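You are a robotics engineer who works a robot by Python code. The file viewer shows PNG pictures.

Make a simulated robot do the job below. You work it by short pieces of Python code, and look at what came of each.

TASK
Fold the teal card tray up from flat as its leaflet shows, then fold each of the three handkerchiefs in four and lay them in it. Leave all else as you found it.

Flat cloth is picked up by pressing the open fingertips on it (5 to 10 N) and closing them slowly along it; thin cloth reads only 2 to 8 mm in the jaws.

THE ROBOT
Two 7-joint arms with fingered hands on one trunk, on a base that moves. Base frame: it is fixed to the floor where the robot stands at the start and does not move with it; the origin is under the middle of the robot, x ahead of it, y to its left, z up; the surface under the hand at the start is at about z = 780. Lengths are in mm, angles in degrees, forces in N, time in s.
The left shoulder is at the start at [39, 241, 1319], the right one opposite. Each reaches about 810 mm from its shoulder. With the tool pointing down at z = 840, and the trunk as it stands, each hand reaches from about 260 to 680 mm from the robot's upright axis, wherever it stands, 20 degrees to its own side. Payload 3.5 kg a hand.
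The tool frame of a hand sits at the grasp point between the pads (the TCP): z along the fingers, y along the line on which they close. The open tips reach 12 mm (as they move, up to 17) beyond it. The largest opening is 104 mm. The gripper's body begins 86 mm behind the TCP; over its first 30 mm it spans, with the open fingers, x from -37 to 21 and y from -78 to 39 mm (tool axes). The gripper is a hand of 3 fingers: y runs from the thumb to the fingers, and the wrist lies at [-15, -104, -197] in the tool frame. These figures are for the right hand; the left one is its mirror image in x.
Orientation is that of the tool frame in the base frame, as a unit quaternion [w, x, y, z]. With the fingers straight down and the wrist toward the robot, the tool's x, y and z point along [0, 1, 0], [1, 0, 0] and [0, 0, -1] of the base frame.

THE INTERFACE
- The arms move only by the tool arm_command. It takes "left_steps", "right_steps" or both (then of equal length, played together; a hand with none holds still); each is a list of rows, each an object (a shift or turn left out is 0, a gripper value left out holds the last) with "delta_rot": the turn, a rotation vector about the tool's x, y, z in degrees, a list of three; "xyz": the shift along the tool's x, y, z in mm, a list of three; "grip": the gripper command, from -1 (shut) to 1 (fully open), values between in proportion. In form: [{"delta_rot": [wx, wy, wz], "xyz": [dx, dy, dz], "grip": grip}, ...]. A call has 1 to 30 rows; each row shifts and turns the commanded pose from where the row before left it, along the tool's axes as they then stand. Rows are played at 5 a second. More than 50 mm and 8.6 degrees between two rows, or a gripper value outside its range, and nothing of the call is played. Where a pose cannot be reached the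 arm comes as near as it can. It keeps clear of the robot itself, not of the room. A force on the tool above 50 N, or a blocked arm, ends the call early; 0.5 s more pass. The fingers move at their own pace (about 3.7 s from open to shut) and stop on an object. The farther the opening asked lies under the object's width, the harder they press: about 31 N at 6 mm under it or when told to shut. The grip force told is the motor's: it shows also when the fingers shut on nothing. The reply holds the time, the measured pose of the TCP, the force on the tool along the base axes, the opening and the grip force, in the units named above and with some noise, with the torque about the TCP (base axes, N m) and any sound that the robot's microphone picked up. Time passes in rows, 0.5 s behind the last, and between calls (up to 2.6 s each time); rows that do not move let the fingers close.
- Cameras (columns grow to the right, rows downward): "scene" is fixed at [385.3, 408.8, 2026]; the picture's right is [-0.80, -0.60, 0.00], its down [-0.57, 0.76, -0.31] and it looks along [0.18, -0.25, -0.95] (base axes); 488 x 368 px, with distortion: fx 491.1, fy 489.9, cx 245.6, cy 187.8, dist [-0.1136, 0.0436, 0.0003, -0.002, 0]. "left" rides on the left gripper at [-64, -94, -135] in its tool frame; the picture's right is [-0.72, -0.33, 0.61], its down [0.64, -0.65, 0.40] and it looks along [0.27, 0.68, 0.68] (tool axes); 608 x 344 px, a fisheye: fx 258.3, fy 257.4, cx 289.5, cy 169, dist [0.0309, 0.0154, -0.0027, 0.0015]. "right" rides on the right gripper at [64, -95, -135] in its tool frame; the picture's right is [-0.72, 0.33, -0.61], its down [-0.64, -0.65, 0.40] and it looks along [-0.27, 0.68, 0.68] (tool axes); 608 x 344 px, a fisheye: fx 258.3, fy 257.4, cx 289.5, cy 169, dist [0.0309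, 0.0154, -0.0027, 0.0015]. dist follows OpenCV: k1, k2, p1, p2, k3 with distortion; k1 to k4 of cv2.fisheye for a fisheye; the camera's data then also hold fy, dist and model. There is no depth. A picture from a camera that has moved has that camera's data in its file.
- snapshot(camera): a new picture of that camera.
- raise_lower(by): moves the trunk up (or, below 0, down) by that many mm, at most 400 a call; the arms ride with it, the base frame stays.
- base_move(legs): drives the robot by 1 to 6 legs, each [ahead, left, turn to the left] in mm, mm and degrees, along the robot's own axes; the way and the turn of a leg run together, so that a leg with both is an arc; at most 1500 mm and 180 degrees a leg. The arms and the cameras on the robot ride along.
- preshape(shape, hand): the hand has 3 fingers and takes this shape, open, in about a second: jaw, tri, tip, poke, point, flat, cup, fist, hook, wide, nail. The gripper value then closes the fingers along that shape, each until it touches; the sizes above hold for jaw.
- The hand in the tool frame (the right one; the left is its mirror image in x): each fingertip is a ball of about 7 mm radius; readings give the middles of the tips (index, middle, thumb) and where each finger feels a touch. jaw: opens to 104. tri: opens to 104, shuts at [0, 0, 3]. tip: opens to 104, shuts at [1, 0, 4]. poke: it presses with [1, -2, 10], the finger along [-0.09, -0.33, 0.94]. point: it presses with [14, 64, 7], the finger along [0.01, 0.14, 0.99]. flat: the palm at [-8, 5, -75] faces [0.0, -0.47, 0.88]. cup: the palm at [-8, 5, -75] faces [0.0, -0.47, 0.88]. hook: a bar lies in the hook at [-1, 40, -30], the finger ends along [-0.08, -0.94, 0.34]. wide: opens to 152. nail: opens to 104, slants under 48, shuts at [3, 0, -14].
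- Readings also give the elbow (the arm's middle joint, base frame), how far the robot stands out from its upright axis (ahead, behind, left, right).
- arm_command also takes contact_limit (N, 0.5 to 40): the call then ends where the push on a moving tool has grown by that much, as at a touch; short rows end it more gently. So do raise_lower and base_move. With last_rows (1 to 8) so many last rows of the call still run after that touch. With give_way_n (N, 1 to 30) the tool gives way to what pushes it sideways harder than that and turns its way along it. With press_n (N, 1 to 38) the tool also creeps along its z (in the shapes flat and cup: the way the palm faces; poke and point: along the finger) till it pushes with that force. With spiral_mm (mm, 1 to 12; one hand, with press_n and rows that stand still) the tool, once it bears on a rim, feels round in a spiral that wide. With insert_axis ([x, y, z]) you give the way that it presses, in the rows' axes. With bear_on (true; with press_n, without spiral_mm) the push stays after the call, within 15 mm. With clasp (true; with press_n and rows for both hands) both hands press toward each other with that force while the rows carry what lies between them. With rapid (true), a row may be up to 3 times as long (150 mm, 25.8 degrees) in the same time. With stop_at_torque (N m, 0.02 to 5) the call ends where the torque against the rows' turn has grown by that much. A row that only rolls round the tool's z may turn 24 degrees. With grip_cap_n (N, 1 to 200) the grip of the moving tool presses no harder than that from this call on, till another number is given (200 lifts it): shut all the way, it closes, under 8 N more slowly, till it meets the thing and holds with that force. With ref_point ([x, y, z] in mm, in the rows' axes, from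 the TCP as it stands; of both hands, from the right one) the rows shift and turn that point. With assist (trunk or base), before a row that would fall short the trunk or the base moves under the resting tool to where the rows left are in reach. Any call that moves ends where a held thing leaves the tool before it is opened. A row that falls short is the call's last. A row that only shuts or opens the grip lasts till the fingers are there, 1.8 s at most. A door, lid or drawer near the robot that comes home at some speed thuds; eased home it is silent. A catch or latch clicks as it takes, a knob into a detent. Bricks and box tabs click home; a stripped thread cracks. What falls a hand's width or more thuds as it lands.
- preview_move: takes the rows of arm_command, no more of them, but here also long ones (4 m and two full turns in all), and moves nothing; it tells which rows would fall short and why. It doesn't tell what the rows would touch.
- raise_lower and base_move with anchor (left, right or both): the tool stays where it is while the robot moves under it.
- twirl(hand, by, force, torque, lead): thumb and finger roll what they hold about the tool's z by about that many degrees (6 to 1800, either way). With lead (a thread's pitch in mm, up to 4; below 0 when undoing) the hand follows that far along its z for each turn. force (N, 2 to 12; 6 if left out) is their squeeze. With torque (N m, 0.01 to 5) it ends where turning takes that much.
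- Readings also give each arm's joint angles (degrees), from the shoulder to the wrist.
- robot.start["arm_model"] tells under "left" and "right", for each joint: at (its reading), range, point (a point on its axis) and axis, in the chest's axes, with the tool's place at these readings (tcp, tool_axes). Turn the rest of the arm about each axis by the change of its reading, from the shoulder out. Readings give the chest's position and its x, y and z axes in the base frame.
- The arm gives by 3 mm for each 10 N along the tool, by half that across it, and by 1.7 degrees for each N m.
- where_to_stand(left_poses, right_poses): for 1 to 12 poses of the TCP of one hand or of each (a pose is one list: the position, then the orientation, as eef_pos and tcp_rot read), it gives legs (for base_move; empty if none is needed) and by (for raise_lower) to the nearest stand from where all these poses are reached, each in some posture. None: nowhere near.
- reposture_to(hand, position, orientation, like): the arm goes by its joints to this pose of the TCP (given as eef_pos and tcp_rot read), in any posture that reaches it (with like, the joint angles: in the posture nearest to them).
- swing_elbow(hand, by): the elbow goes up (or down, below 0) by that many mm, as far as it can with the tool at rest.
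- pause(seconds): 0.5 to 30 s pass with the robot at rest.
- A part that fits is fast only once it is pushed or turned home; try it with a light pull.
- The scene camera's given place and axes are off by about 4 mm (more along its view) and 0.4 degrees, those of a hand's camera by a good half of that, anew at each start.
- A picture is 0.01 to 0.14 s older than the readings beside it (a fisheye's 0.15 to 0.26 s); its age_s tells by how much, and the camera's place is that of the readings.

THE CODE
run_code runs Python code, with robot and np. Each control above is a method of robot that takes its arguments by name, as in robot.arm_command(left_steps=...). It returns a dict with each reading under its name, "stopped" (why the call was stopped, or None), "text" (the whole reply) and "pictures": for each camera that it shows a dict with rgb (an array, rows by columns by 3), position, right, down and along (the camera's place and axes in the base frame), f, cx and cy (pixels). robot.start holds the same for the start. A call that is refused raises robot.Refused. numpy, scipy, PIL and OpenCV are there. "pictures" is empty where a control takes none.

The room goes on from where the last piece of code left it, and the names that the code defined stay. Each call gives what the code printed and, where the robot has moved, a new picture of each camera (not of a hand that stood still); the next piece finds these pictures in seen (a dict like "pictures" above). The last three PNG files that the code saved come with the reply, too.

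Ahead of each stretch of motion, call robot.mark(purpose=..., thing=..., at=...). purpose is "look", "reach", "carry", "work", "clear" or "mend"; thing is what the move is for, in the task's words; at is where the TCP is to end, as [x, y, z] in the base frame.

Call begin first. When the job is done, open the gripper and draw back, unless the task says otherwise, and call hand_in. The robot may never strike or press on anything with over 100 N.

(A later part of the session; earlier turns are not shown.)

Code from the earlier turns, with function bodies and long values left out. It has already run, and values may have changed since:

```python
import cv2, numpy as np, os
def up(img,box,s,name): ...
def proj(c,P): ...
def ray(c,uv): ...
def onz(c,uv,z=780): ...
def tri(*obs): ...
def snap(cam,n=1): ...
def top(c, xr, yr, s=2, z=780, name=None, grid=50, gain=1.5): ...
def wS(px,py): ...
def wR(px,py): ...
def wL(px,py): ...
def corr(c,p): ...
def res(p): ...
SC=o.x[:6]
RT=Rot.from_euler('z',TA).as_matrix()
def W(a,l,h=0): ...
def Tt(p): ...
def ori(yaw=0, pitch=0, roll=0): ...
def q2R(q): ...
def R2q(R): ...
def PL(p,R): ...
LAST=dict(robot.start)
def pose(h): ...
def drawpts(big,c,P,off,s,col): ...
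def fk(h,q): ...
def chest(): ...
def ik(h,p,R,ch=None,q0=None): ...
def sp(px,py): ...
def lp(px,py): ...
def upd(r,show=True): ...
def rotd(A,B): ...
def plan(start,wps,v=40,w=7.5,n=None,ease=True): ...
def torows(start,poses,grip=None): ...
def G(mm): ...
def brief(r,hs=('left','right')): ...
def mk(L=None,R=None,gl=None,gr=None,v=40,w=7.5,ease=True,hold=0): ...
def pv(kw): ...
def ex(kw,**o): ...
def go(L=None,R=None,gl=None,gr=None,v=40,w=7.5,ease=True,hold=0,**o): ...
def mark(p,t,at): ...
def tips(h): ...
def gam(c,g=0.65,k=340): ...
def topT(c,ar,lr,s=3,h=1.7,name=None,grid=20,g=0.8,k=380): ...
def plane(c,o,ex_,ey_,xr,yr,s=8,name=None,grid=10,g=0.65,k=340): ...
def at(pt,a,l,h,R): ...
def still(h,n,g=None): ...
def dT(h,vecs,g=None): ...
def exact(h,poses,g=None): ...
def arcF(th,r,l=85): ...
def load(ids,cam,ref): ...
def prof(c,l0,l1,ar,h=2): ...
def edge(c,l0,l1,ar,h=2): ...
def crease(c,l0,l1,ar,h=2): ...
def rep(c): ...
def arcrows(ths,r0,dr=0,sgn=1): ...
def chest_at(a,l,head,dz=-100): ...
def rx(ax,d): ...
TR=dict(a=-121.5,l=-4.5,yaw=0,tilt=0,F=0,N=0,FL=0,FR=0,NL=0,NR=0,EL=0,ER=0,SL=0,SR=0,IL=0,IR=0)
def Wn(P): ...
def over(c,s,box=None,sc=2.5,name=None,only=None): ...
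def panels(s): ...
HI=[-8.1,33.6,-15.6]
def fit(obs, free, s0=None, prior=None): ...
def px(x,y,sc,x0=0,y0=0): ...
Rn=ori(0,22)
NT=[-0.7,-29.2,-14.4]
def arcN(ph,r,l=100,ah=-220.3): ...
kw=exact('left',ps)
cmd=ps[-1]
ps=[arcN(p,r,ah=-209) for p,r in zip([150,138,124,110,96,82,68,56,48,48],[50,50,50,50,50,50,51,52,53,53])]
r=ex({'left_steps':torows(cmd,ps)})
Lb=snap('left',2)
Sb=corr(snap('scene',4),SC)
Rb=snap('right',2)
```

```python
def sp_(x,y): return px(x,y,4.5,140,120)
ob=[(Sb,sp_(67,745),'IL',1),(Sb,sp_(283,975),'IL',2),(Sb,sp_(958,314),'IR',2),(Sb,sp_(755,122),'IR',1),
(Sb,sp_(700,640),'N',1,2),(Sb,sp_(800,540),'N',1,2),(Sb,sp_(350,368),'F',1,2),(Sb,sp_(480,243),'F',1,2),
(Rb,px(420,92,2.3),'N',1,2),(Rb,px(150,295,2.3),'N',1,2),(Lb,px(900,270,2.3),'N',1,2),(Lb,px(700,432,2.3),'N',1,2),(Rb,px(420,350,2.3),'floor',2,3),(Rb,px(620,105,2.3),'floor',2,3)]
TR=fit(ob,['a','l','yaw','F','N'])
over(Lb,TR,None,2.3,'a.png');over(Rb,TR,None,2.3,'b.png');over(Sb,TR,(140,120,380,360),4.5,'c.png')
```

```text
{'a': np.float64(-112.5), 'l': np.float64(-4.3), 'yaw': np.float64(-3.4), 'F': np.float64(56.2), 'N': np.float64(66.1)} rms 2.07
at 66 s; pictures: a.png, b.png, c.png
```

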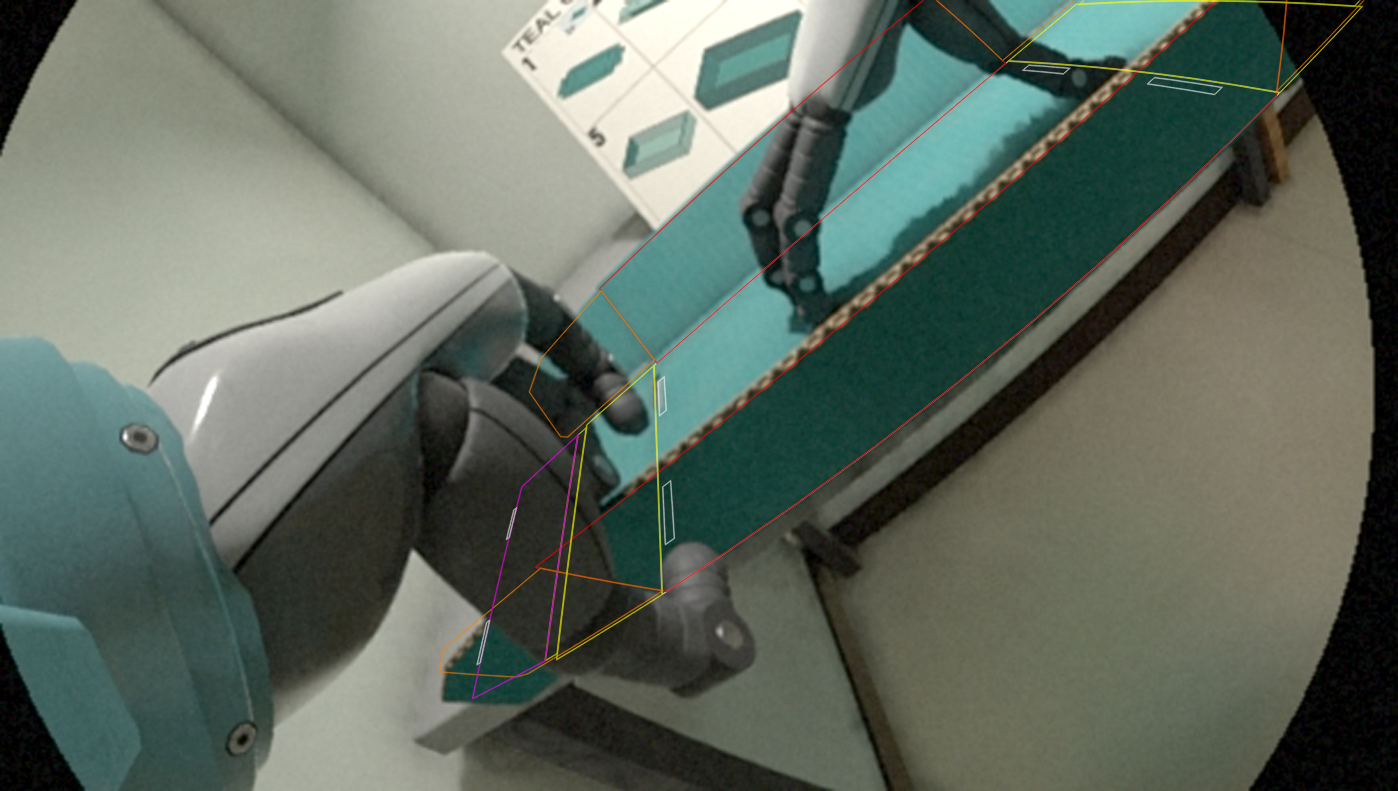

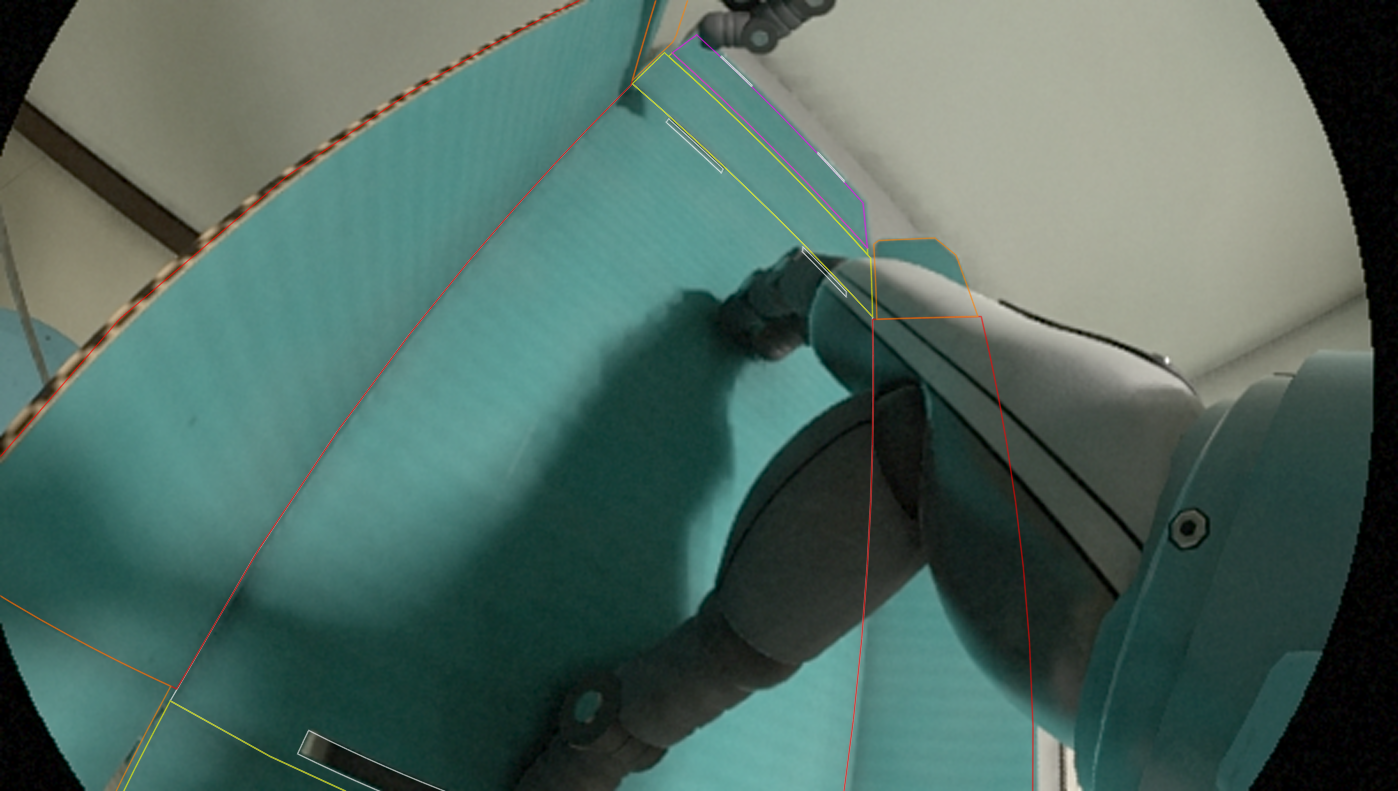

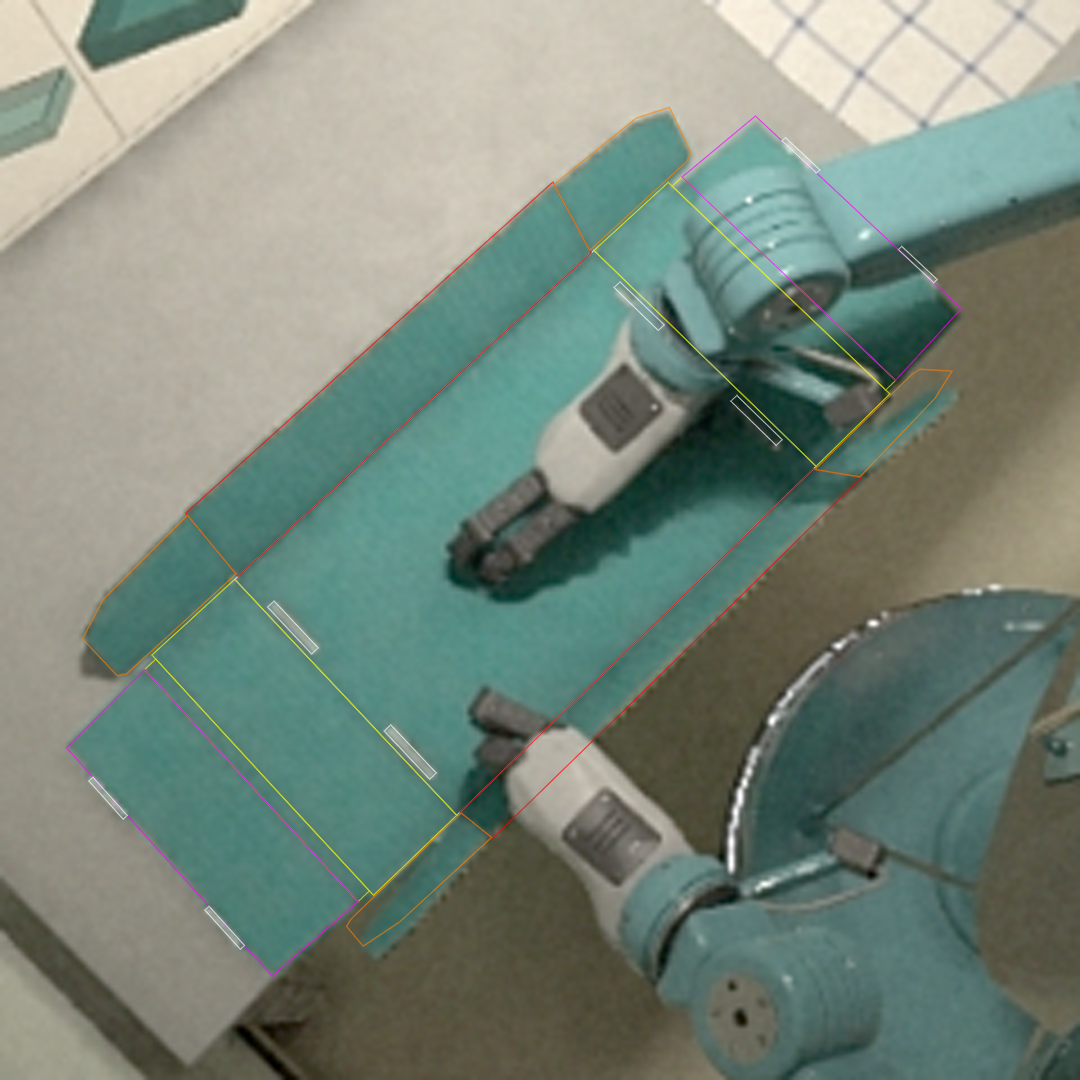

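```python
mark('reach','teal card tray',W(-30,108,90))
kw=mk(L=[(W(-208,102,72),ori(0,16)),(W(-150,105,92),ori(0,8)),(W(-10,110,85),ori(-3,0))],v=35)
r=pv(kw)
if 'fall short' not in r['text']:
    ex(kw)
    r=upd(robot.preshape(shape='hook',hand='left'),False)
Sb=corr(snap('scene',6),SC);Rb=snap('right',3);Lb=snap('left',1)
TR.update(N=75)
over(Rb,TR,None,2.3,'b.png');over(Sb,TR,(140,120,380,360),4.5,'c.png')
```

```text
preview 8 rows: every row is in reach
left fingertips at the last pose, as now bent (base frame): [[662.0, 275.0, 878.0], [631.0, 290.0, 911.0], [604.0, 284.0, 879.0]]
t 68.6 stopped: None
  left T [-10.  109.9  84.4] F(T) [0.1 0.1 0.2] gap 44.5 gf 0.0 elb [-359.  244.  215.] q [35, 31, -32, 102, 26, -75, 25]
   > right_still pressing with: 25
   > right_touch: [-, [-7.5, 89.1, -7.6], [0.3, -85.0, -11.5]]
   > left joints allow a turn about the tool's z of: [120.0, -150.0]
at 70 s; pictures: scene, left, b.png, c.png
```

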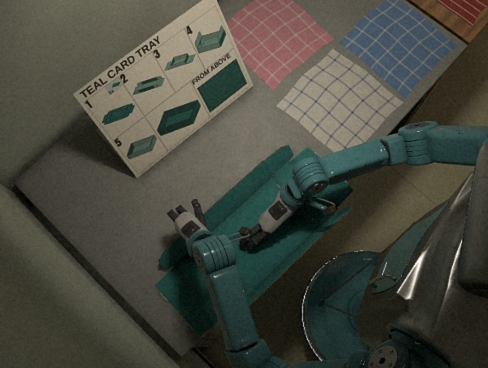

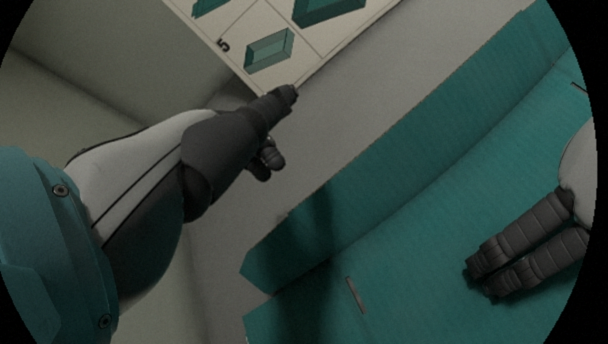

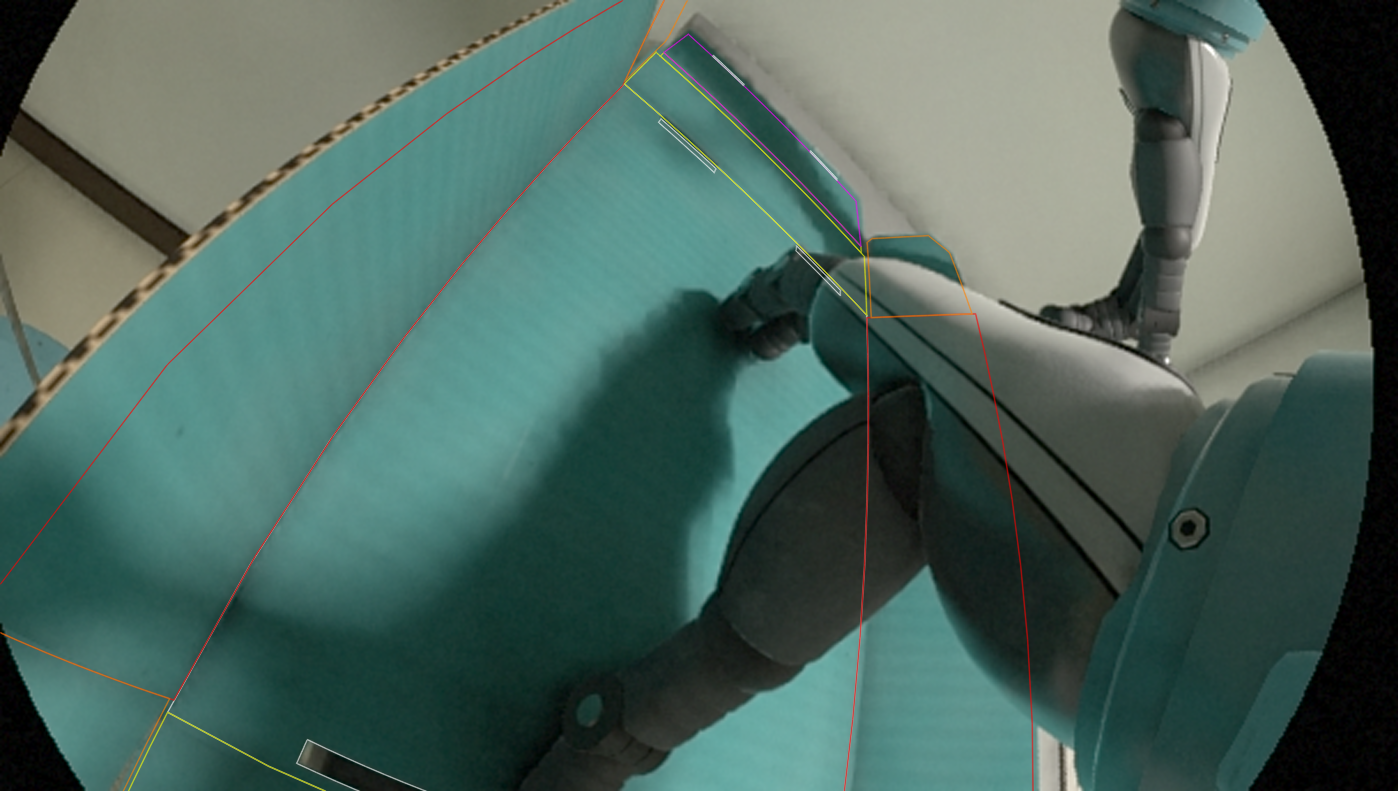

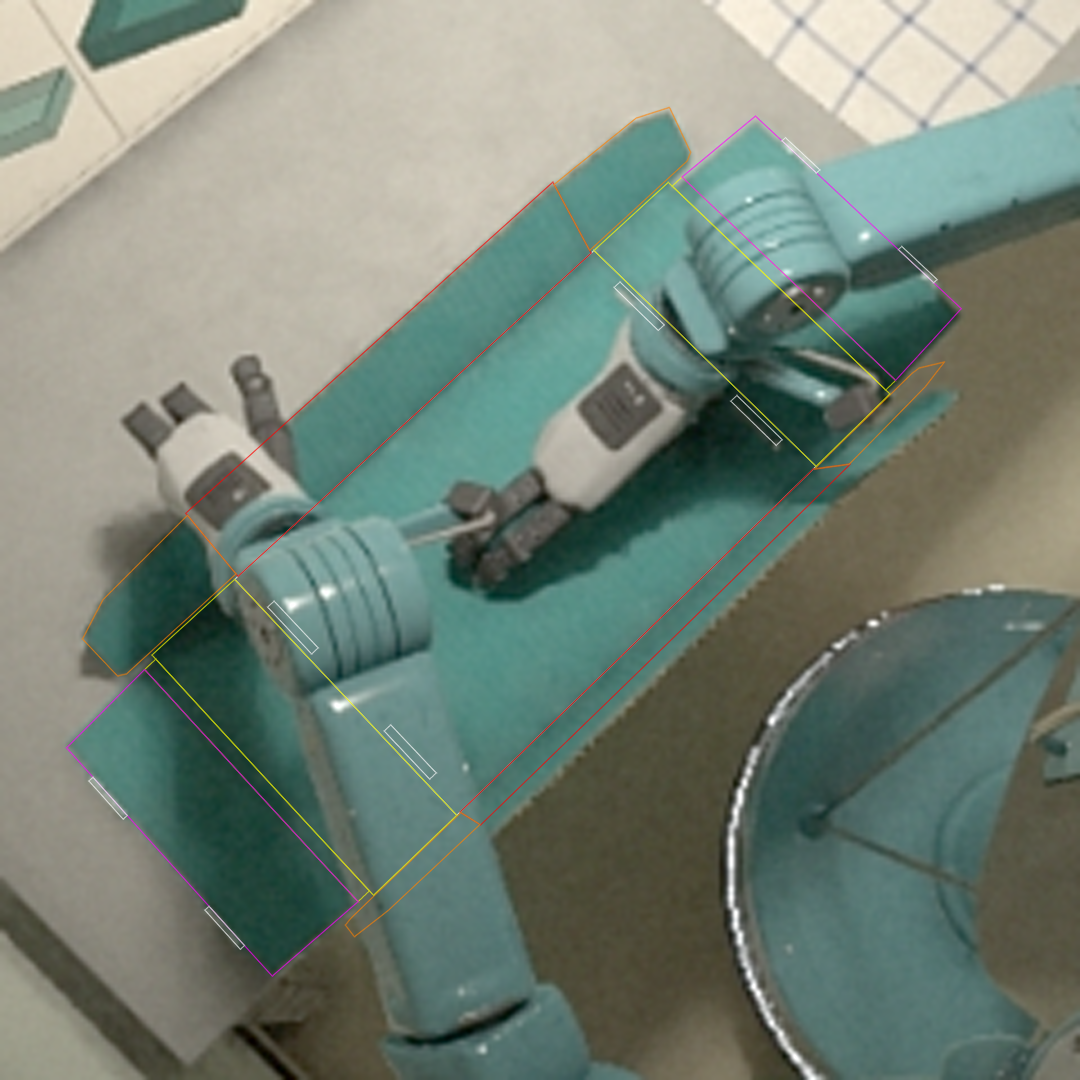

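```python
TR.update(N=65)
R_=ori(-3,0)
def arcFh(ph,r,l=98,ah=-14.7): return at(HI,ah+r*np.cos(np.radians(ph)),l,1.5+r*np.sin(np.radians(ph)),R_)
ps=[at(HI,32,101,82,R_),at(HI,38,100,58,R_),at(HI,35,99,40,R_)]+[arcFh(p,r) for p,r in zip([45,56,68,80,92,104,114],[52,51,50,50,50,50,50])]
mark('work','teal card tray',arcFh(130,50)[0])
r=ex(exact('left',ps));cmd=ps[-1]
ps=[arcFh(p,50) for p in(118,122,125,128,131,134)]
r=ex({'left_steps':torows(cmd,ps)},contact_limit=5);print(tips('left'))
Sb=corr(snap('scene',4),SC);Rb=snap('right',2);Lb=snap('left',2)
TR.update(F=143)
over(Lb,TR,None,2.3,'a.png');over(Sb,TR,(140,120,380,360),4.5,'c.png')
```

```text
t 72.7 stopped: None
  left T [-66.1 108.1  33.7] F(T) [5.8 0.1 1. ] gap 39.9 gf 0.1 elb [-417.  257.  200.] q [22, 36, -32, 109, 21, -68, 30]
   > left_touch: [[-11.9, 29.7, -9.6], [13.9, 34.2, -3.0], -]
   > right_still pressing with: 25
   > right_touch: [-, [-6.2, 85.2, -5.3], [0.8, -84.1, -11.2]]
   > left joints allow a turn about the tool's z of: [190.0, -110.0]
t 74.7 stopped: stopped in row 6 (left hand): the force on the tool changed by as much as was asked; the commanded pose now lies on the row's line, as far along as the tool got
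  left T [-76.1 108.3  28.8] F(T) [ 3.7 -0.1  2.8] gap 39.7 gf 0.0 elb [-427.  260.  199.] q [20, 36, -32, 110, 20, -67, 31]
   > left_touch: [[-11.7, 27.3, -9.1], [12.0, 33.1, -2.4], -]
   > right_still pressing with: 25
   > right_touch: [-, [-7.3, 86.5, -5.5], [0.0, -83.7, -11.4]]
   > left joints allow a turn about the tool's z of: [200.0, -110.0]
   > stopped in row 6 (left hand): the force on the tool changed by as much as was asked; the commanded pose now lies on the row's line, as far along as the tool got
[[-44.41324665  97.62425386  45.1664726 ]
 [-38.07710208 115.94492475  39.42484475]
 [-30.86943126  56.90951895  70.7714609 ]]
at 75 s; pictures: scene, left, a.png, c.png
```

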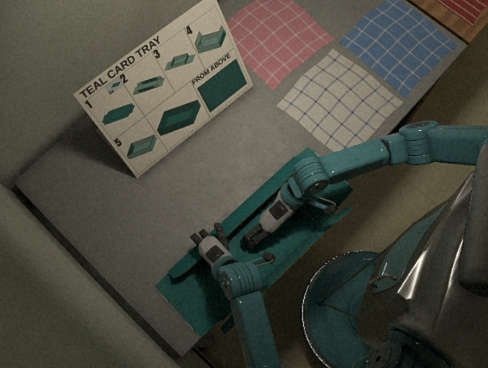

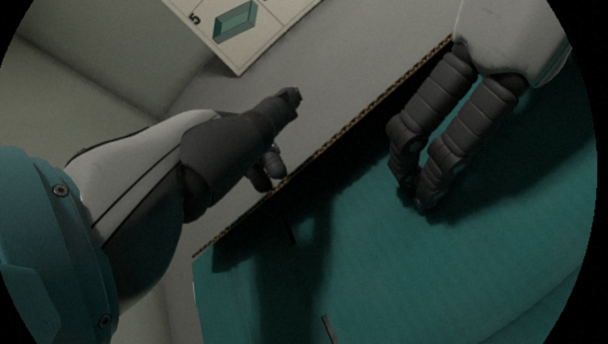

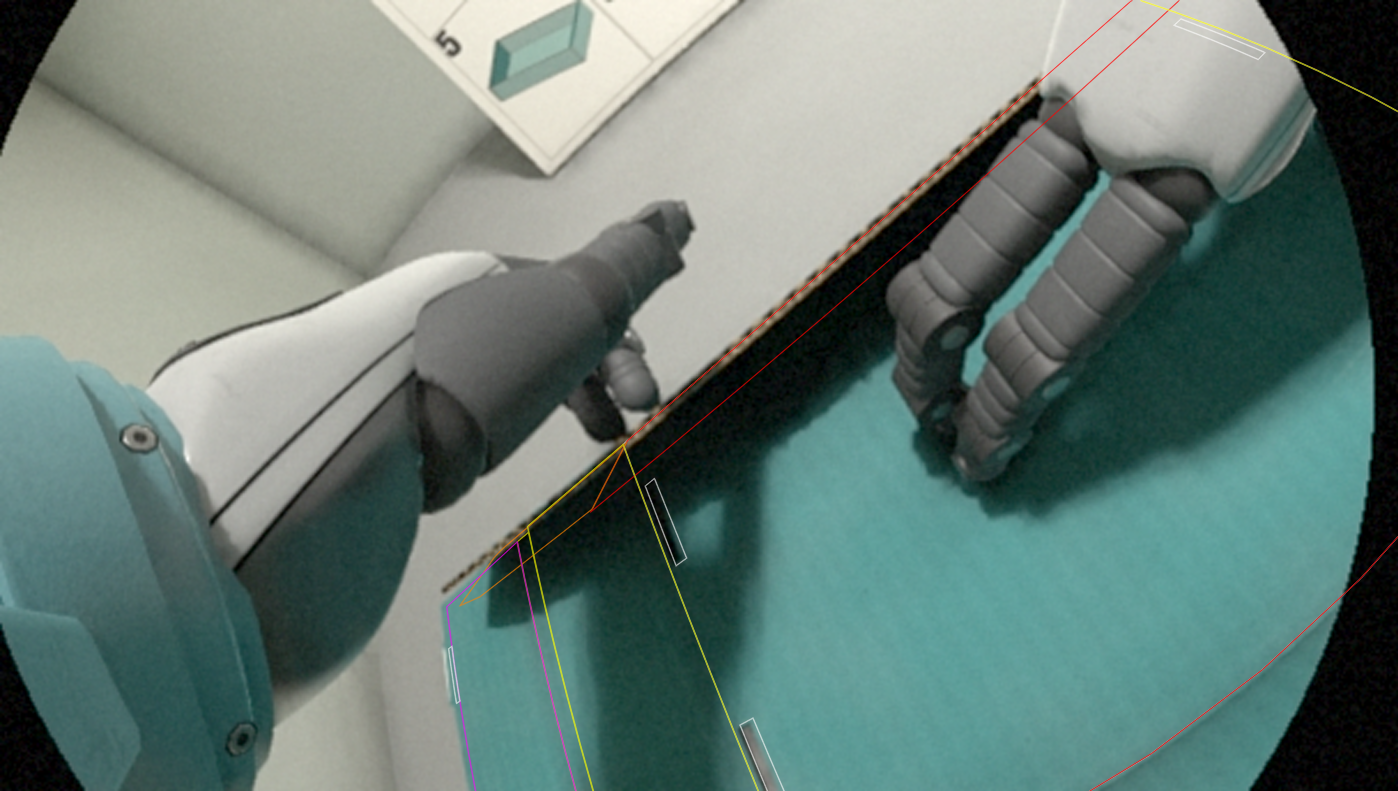

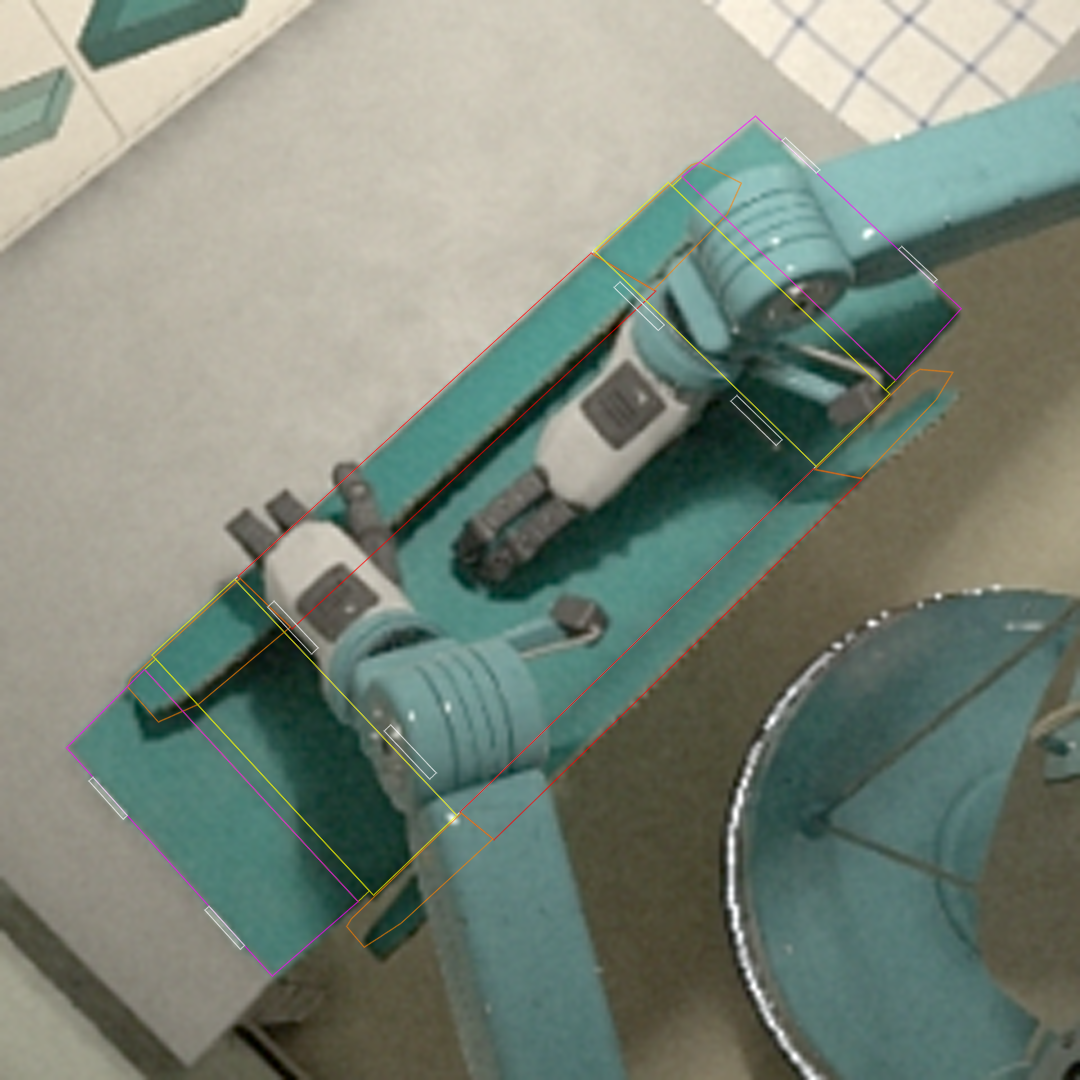

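```python
for i in range(3):
    r=upd(robot.pause(seconds=2),False);print(r['time_s'],(RT.T@np.array(r.get('left_mean force',r['left_ft_force']))).round(2))
```

```text
76.7 [3.73 0.46 2.72]
78.7 [4.26 0.73 2.58]
80.7 [4.32 0.32 2.16]
at 81 s; pictures: scene
```

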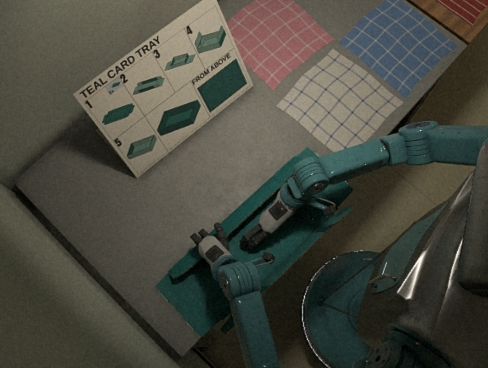

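```python
def fm(h,r): return (RT.T@np.array(r.get(h+'_mean force',r[h+'_ft_force']))).round(2)
mark('clear','teal card tray',arcFh(55,50)[0])
for seq in([118,108,100],[92,84,80]):
    ps=[arcFh(p,51,ah=-16) for p in seq]
    r=upd(robot.arm_command(**exact('left',ps+[ps[-1]]*4)),False);print(fm('left',r),tips('left')[0].round(1),r.get('left_touch'))
Lb=snap('left',2);Sb=corr(snap('scene',4),SC)
TR.update(F=90,a=-113.5,yaw=-3.1)
over(Lb,TR,None,2.3,'a.png');over(Sb,TR,(140,120,380,360),4.5,'c.png')
```

```text
[ 1.44 -0.26  1.87] [-26.1  97.7  50.6] [[-11.2, 29.1, -10.0], [11.2, 30.3, -7.6], None]
[ 0.74 -0.45  0.17] [-7.6 98.5 51.7] [[-8.1, 27.6, -16.6], None, None]
at 85 s; pictures: scene, left, a.png, c.png
```

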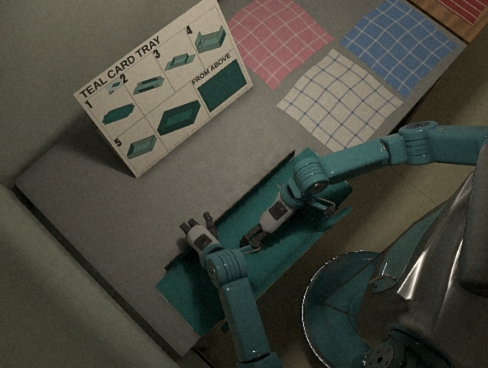

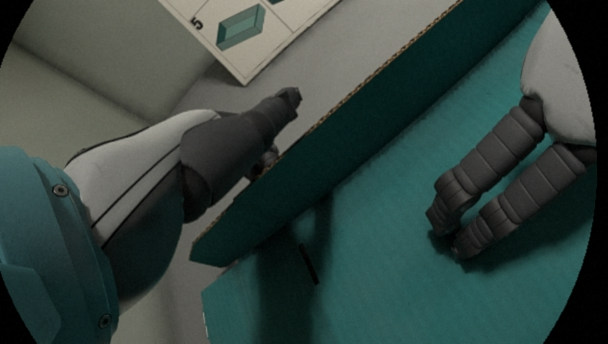

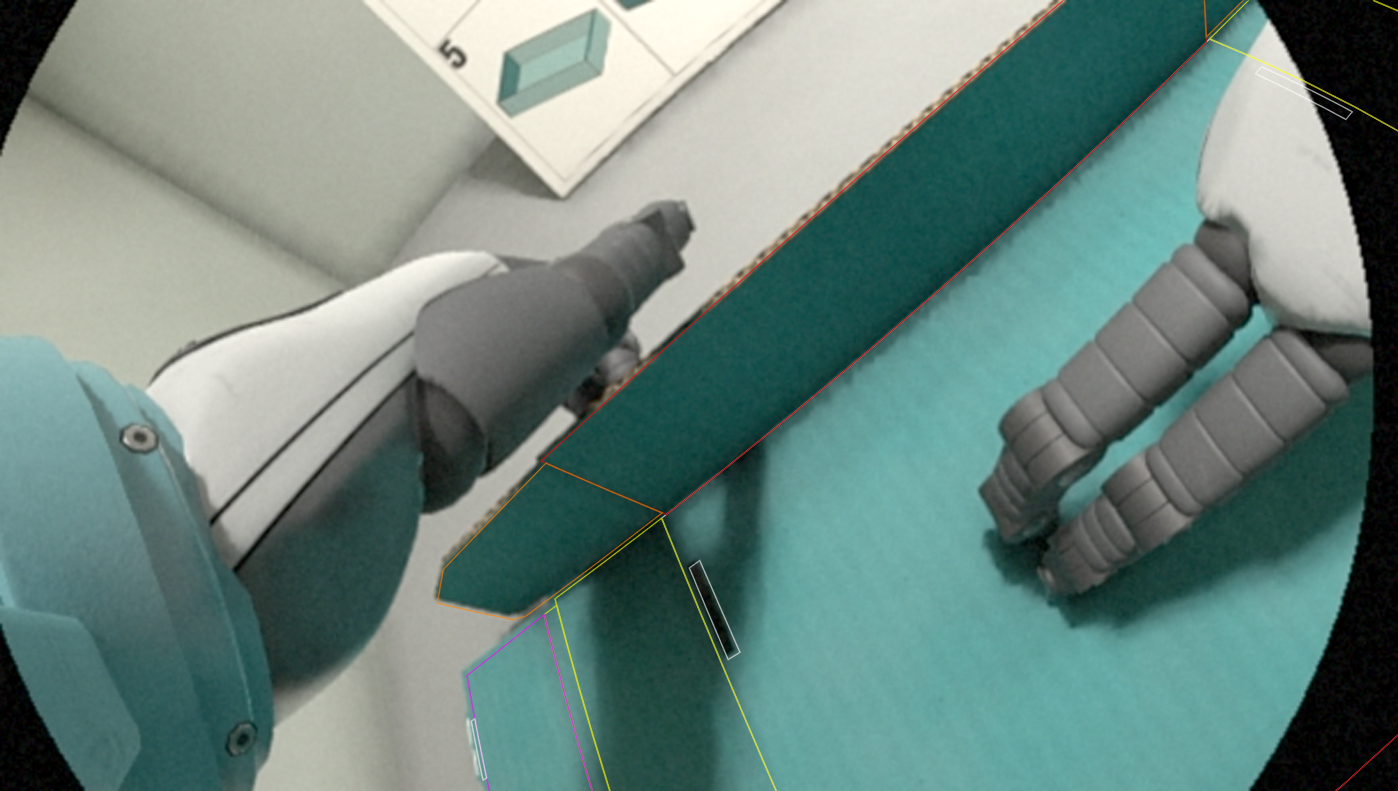

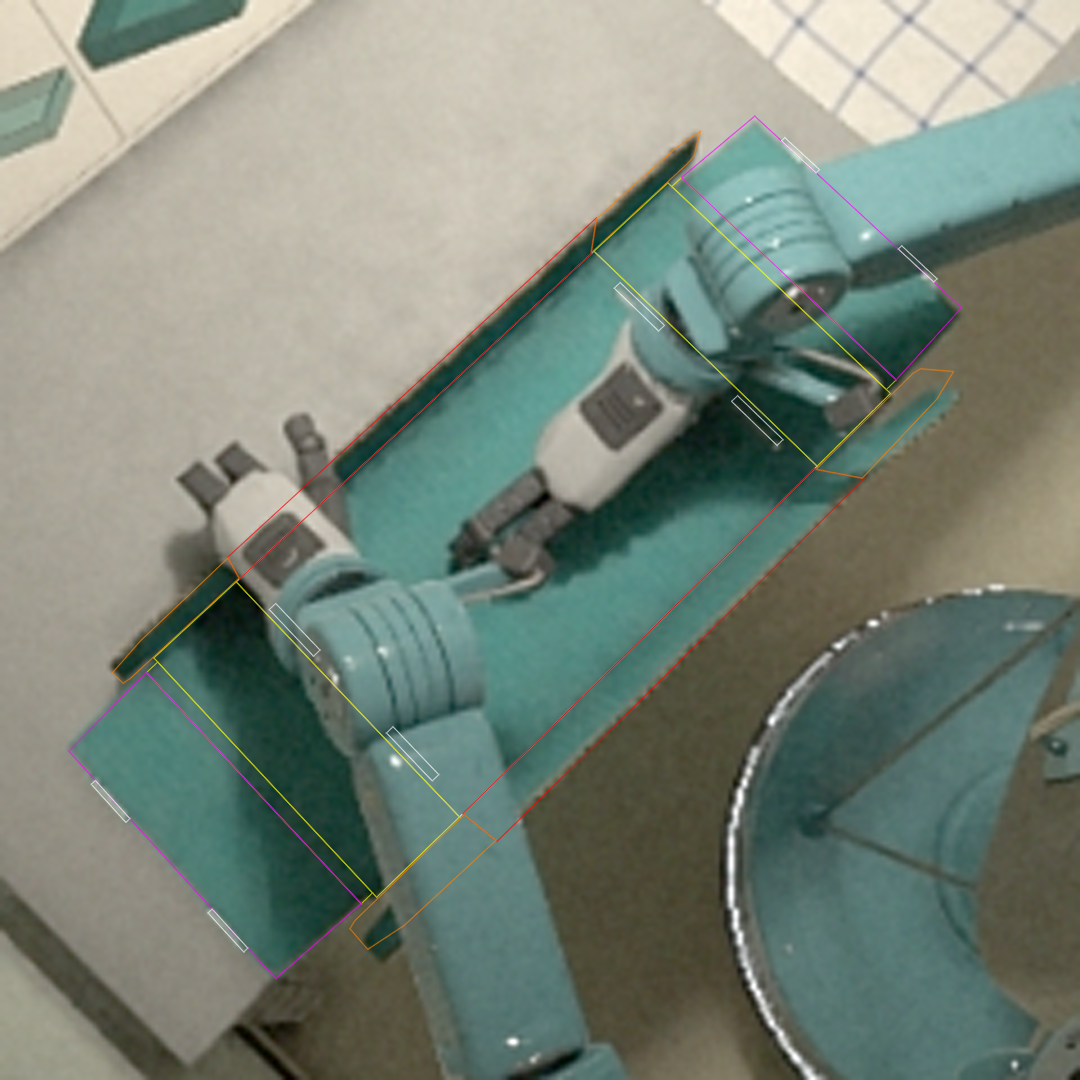

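```python
mark('clear','teal card tray',at(HI,18,98,50,R_)[0])
go(L=[at(HI,4,98,49,R_),at(HI,20,98,50,R_)],v=7)
mark('reach','teal card tray',W(-110,45,80))
kw=mk(L=[(W(-13,108,70),R_),(W(-40,100,88),ori(-15,0)),(W(-110,45,82),ori(-50,0))],
      R=[(W(-125,-48,45),ori(80,0)),(W(-140,-85,92),ori(62,2)),(W(-240,-140,95),ori(25,8))],v=35)
r=pv(kw)
if 'fall short' not in r['text']:
    ex(kw)
    r=upd(robot.preshape(shape='wide',hand='left'),False)
    r=upd(robot.preshape(shape='poke',hand='right'),False);print(LAST['right_fingertips'],LAST['left_fingertips'],LAST['stands out'])
```

```text
t 86.3 stopped: None
  left T [-14.3 108.   33.9] F(T) [-0.2  0.3 -0.3] gap 39.8 gf 0.0 elb [-372.  237.  204.] q [31, 30, -34, 96, 24, -67, 25]
   > right_still pressing with: 25
   > right_touch: [-, [-7.9, 87.1, -6.3], [0.1, -85.5, -10.3]]
   > left joints allow a turn about the tool's z of: [110.0, -140.0]
preview 10 rows: right hand would fall short: row 9, 10 (row 9: the arm would meet the robot's body; short by 27.0 mm and 7.0 degrees; the last pose is in reach with the trunk moved by 100.0 mm; with assist the robot looks for a place from which the rows are in reach)
left fingertips at the last pose, as now bent (base frame): [[539.0, 194.0, 879.0], [556.0, 202.0, 874.0], [513.0, 159.0, 904.0]]
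right fingertips at the last pose, as now bent (base frame): [[451.0, 88.0, 890.0], [456.0, 72.0, 890.0], [294.0, 29.0, 874.0]]
at 86 s; pictures: scene, left
```

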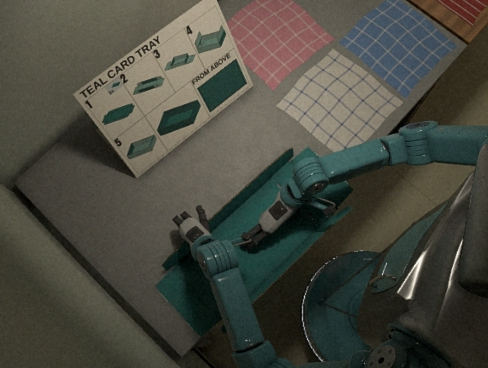

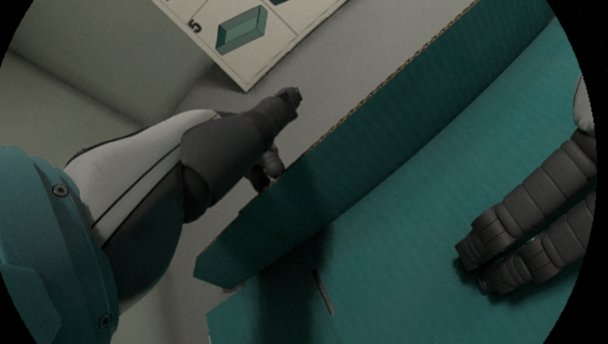

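```python
Lb=snap('left',2);Sb=corr(snap('scene',4),SC)
TR.update(F=76);over(Lb,TR,None,2.3,'a.png')
mark('reach','teal card tray',W(-110,45,80))
r=upd(robot.raise_lower(by=80),False);brief(r)
kw=mk(L=[(W(-110,45,75),ori(-50,0))],R=[(W(-150,-95,92),ori(62,2)),(W(-245,-135,92),ori(35,8))],v=35)
r=pv(kw)
if 'fall short' not in r['text']:
    ex(kw)
    r=upd(robot.preshape(shape='wide',hand='left'),False)
    r=upd(robot.preshape(shape='poke',hand='right'),False);print(LAST['right_fingertips'],LAST['left_fingertips'],LAST['stands out'])
```

```text
t 87.8 stopped: None
  left T [-13.3 107.9 112.7] F(T) [-0.   0.1  0.3] gap 39.8 gf 0.0 elb [-382.  208.  274.] q [28, 24, -28, 92, 21, -67, 18]
  right T [-127.   -50.4   58.7] F(T) [-0.9  0.5  0.8] gap 152.0 gf 0.1 elb [-282. -390.  270.] q [35, 7, -58, 80, 44, -58, -24]
preview 8 rows: every row is in reach
left fingertips at the last pose, as now bent (base frame): [[538.0, 195.0, 873.0], [555.0, 202.0, 868.0], [513.0, 159.0, 898.0]]
right fingertips at the last pose, as now bent (base frame): [[440.0, 106.0, 900.0], [449.0, 92.0, 898.0], [298.0, 23.0, 876.0]]
t 89.9 stopped: None
  left T [-110.5   45.8   75.7] F(T) [-0.6  0.4  0.1] gap 39.8 gf 0.0 elb [-419.  255.  286.] q [23, 35, -38, 98, 54, -58, -25]
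  right T [-244.5 -134.4   93.6] F(T) [-0.6  0.5 -0.8] gap 152.0 gf 0.0 elb [-478. -462.  225.] q [-6, 17, -52, 125, -17, -65, 27]
   > left joints allow a turn about the tool's z of: [160.0, -100.0]
   > right joints allow a turn about the tool's z of: [0.0, -270.0]
[[0.7, 6.1, 5.5], [-9.8, -2.4, -43.7], [10.2, 2.3, -38.1]] [[-5.8, 81.7, -13.6], [9.8, 83.3, -13.1], [0.4, -82.8, -14.2]] [500.0, 240.0, 480.0, 380.0]
at 92 s; pictures: scene, right, left, a.png
```

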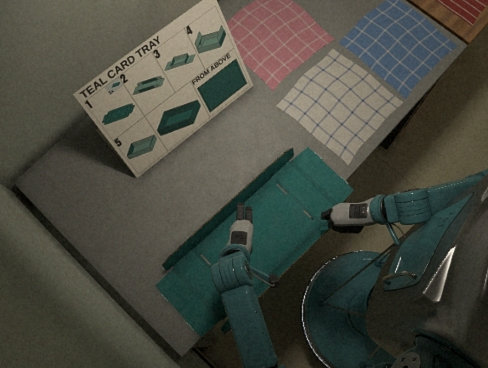

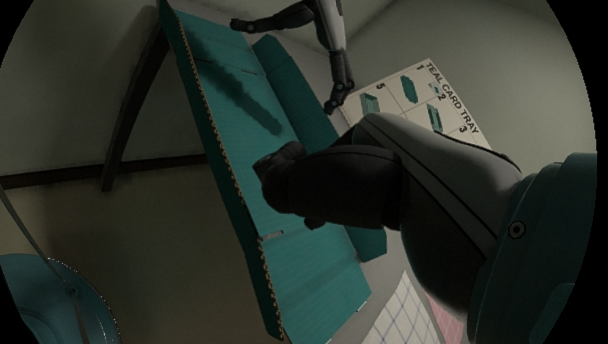

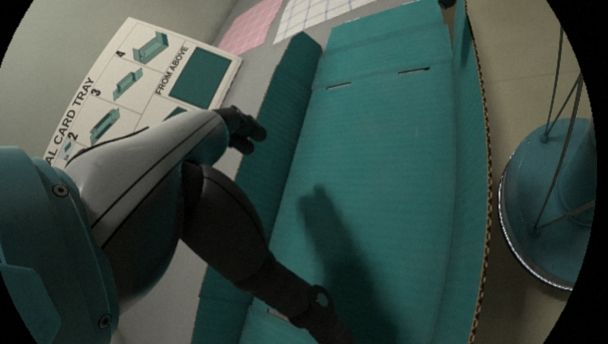

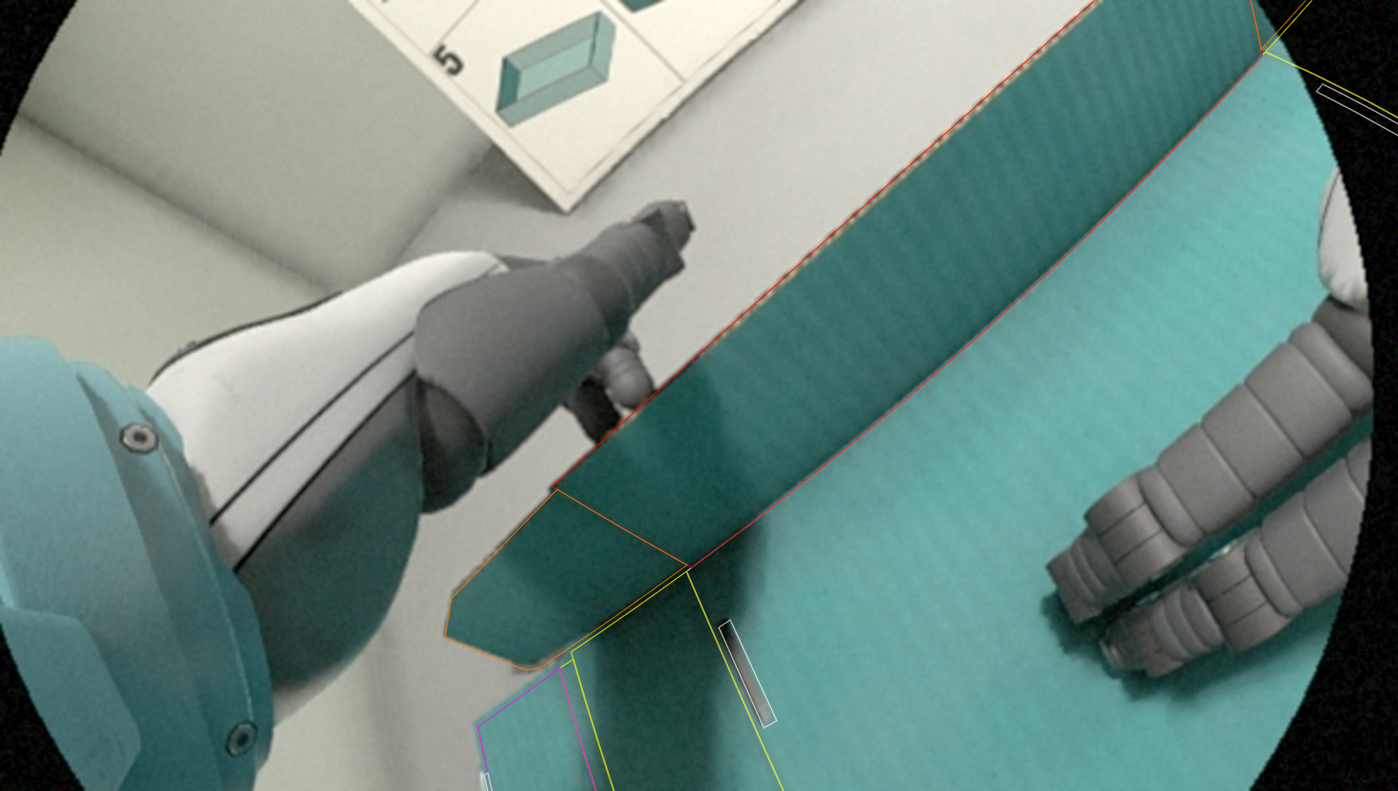

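```python
def U(u,w,h,s=None):
    s=s or TR;v=rx([0,0,1],s['yaw'])@np.array([u,w,0.]);return (v[0]+s['a'],v[1]+s['l'],h)
mark('reach','teal card tray',W(-110,45,-4))
Rp=ori(33,5)
kw=mk(L=[(W(-110,45,1),ori(-50,0))],R=[at([0.7,2,4],*U(-139,-128,48),Rp)],v=20);r=pv(kw)
if 'fall short' not in r['text']:
    ex(kw)
    mark('work','teal card tray',W(-110,45,-4))
    r=ex(still('left',7),press_n=22,bear_on=True);print(LAST['right_fingertips'],tips('right'),tips('left'),LAST['stands out'])
    Sb=corr(snap('scene',4),SC);Rb=snap('right',2);Lb=snap('left',2)
    over(Lb,TR,None,2.3,'a.png');over(Rb,TR,None,2.3,'b.png');over(Sb,TR,(140,120,380,360),4.5,'c.png')
```

```text
preview 5 rows: every row is in reach
left fingertips at the last pose, as now bent (base frame): [[567.0, 155.0, 796.0], [582.0, 163.0, 795.0], [481.0, 295.0, 797.0]]
right fingertips at the last pose, as now bent (base frame): [[363.0, 77.0, 827.0], [357.0, 61.0, 875.0], [352.0, 82.0, 870.0]]
t 94.5 stopped: None
  left T [-110.1   44.9    2. ] F(T) [0.1 0.1 0.4] gap 151.7 gf 0.0 elb [-420.  230.  270.] q [22, 30, -41, 84, 55, -48, -35]
  right T [-261.3 -127.    51.8] F(T) [-0.1  0.5  0.4] gap 0.0 gf 0.1 elb [-495. -447.  224.] q [-8, 13, -53, 117, -22, -62, 31]
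   > left joints allow a turn about the tool's z of: [90.0, -80.0]
   > right joints allow a turn about the tool's z of: [0.0, -280.0]
t 96.4 stopped: None
  left T [-107.9   44.2   -6.4] F(T) [-4.2  3.  22.5] gap 152.0 gf 0.0 elb [-419.  226.  268.] q [22, 30, -41, 81, 57, -46, -38]
   > left_mean force: [-2.88, 2.32, 15.22]
   > left_still pressing with: 22
   > left_touch: [-, [7.4, 88.6, -6.7], [-1.1, -83.6, -10.9]]
   > right_mean force: [0.27, 0.13, 0.51]
   > left joints allow a turn about the tool's z of: [70.0, -70.0]
[[2.5, 0.2, 3.5], [-8.9, -3.4, -47.2], [6.1, -3.6, -40.8]] [[-263.3038929  -124.82901151   48.53038439]
 [-263.86496397 -138.73994181   98.72581463]
 [-271.68222388 -125.93393952   92.33075772]] [[ -59.96356852  -21.91912244    8.60585384]
 [ -45.61371911  -13.83146275   10.24340769]
 [-162.5993327   108.8436979     8.67459544]] [510.0, 240.0, 450.0, 360.0]
at 96 s; pictures: scene, right, left, a.png, b.png, c.png
```

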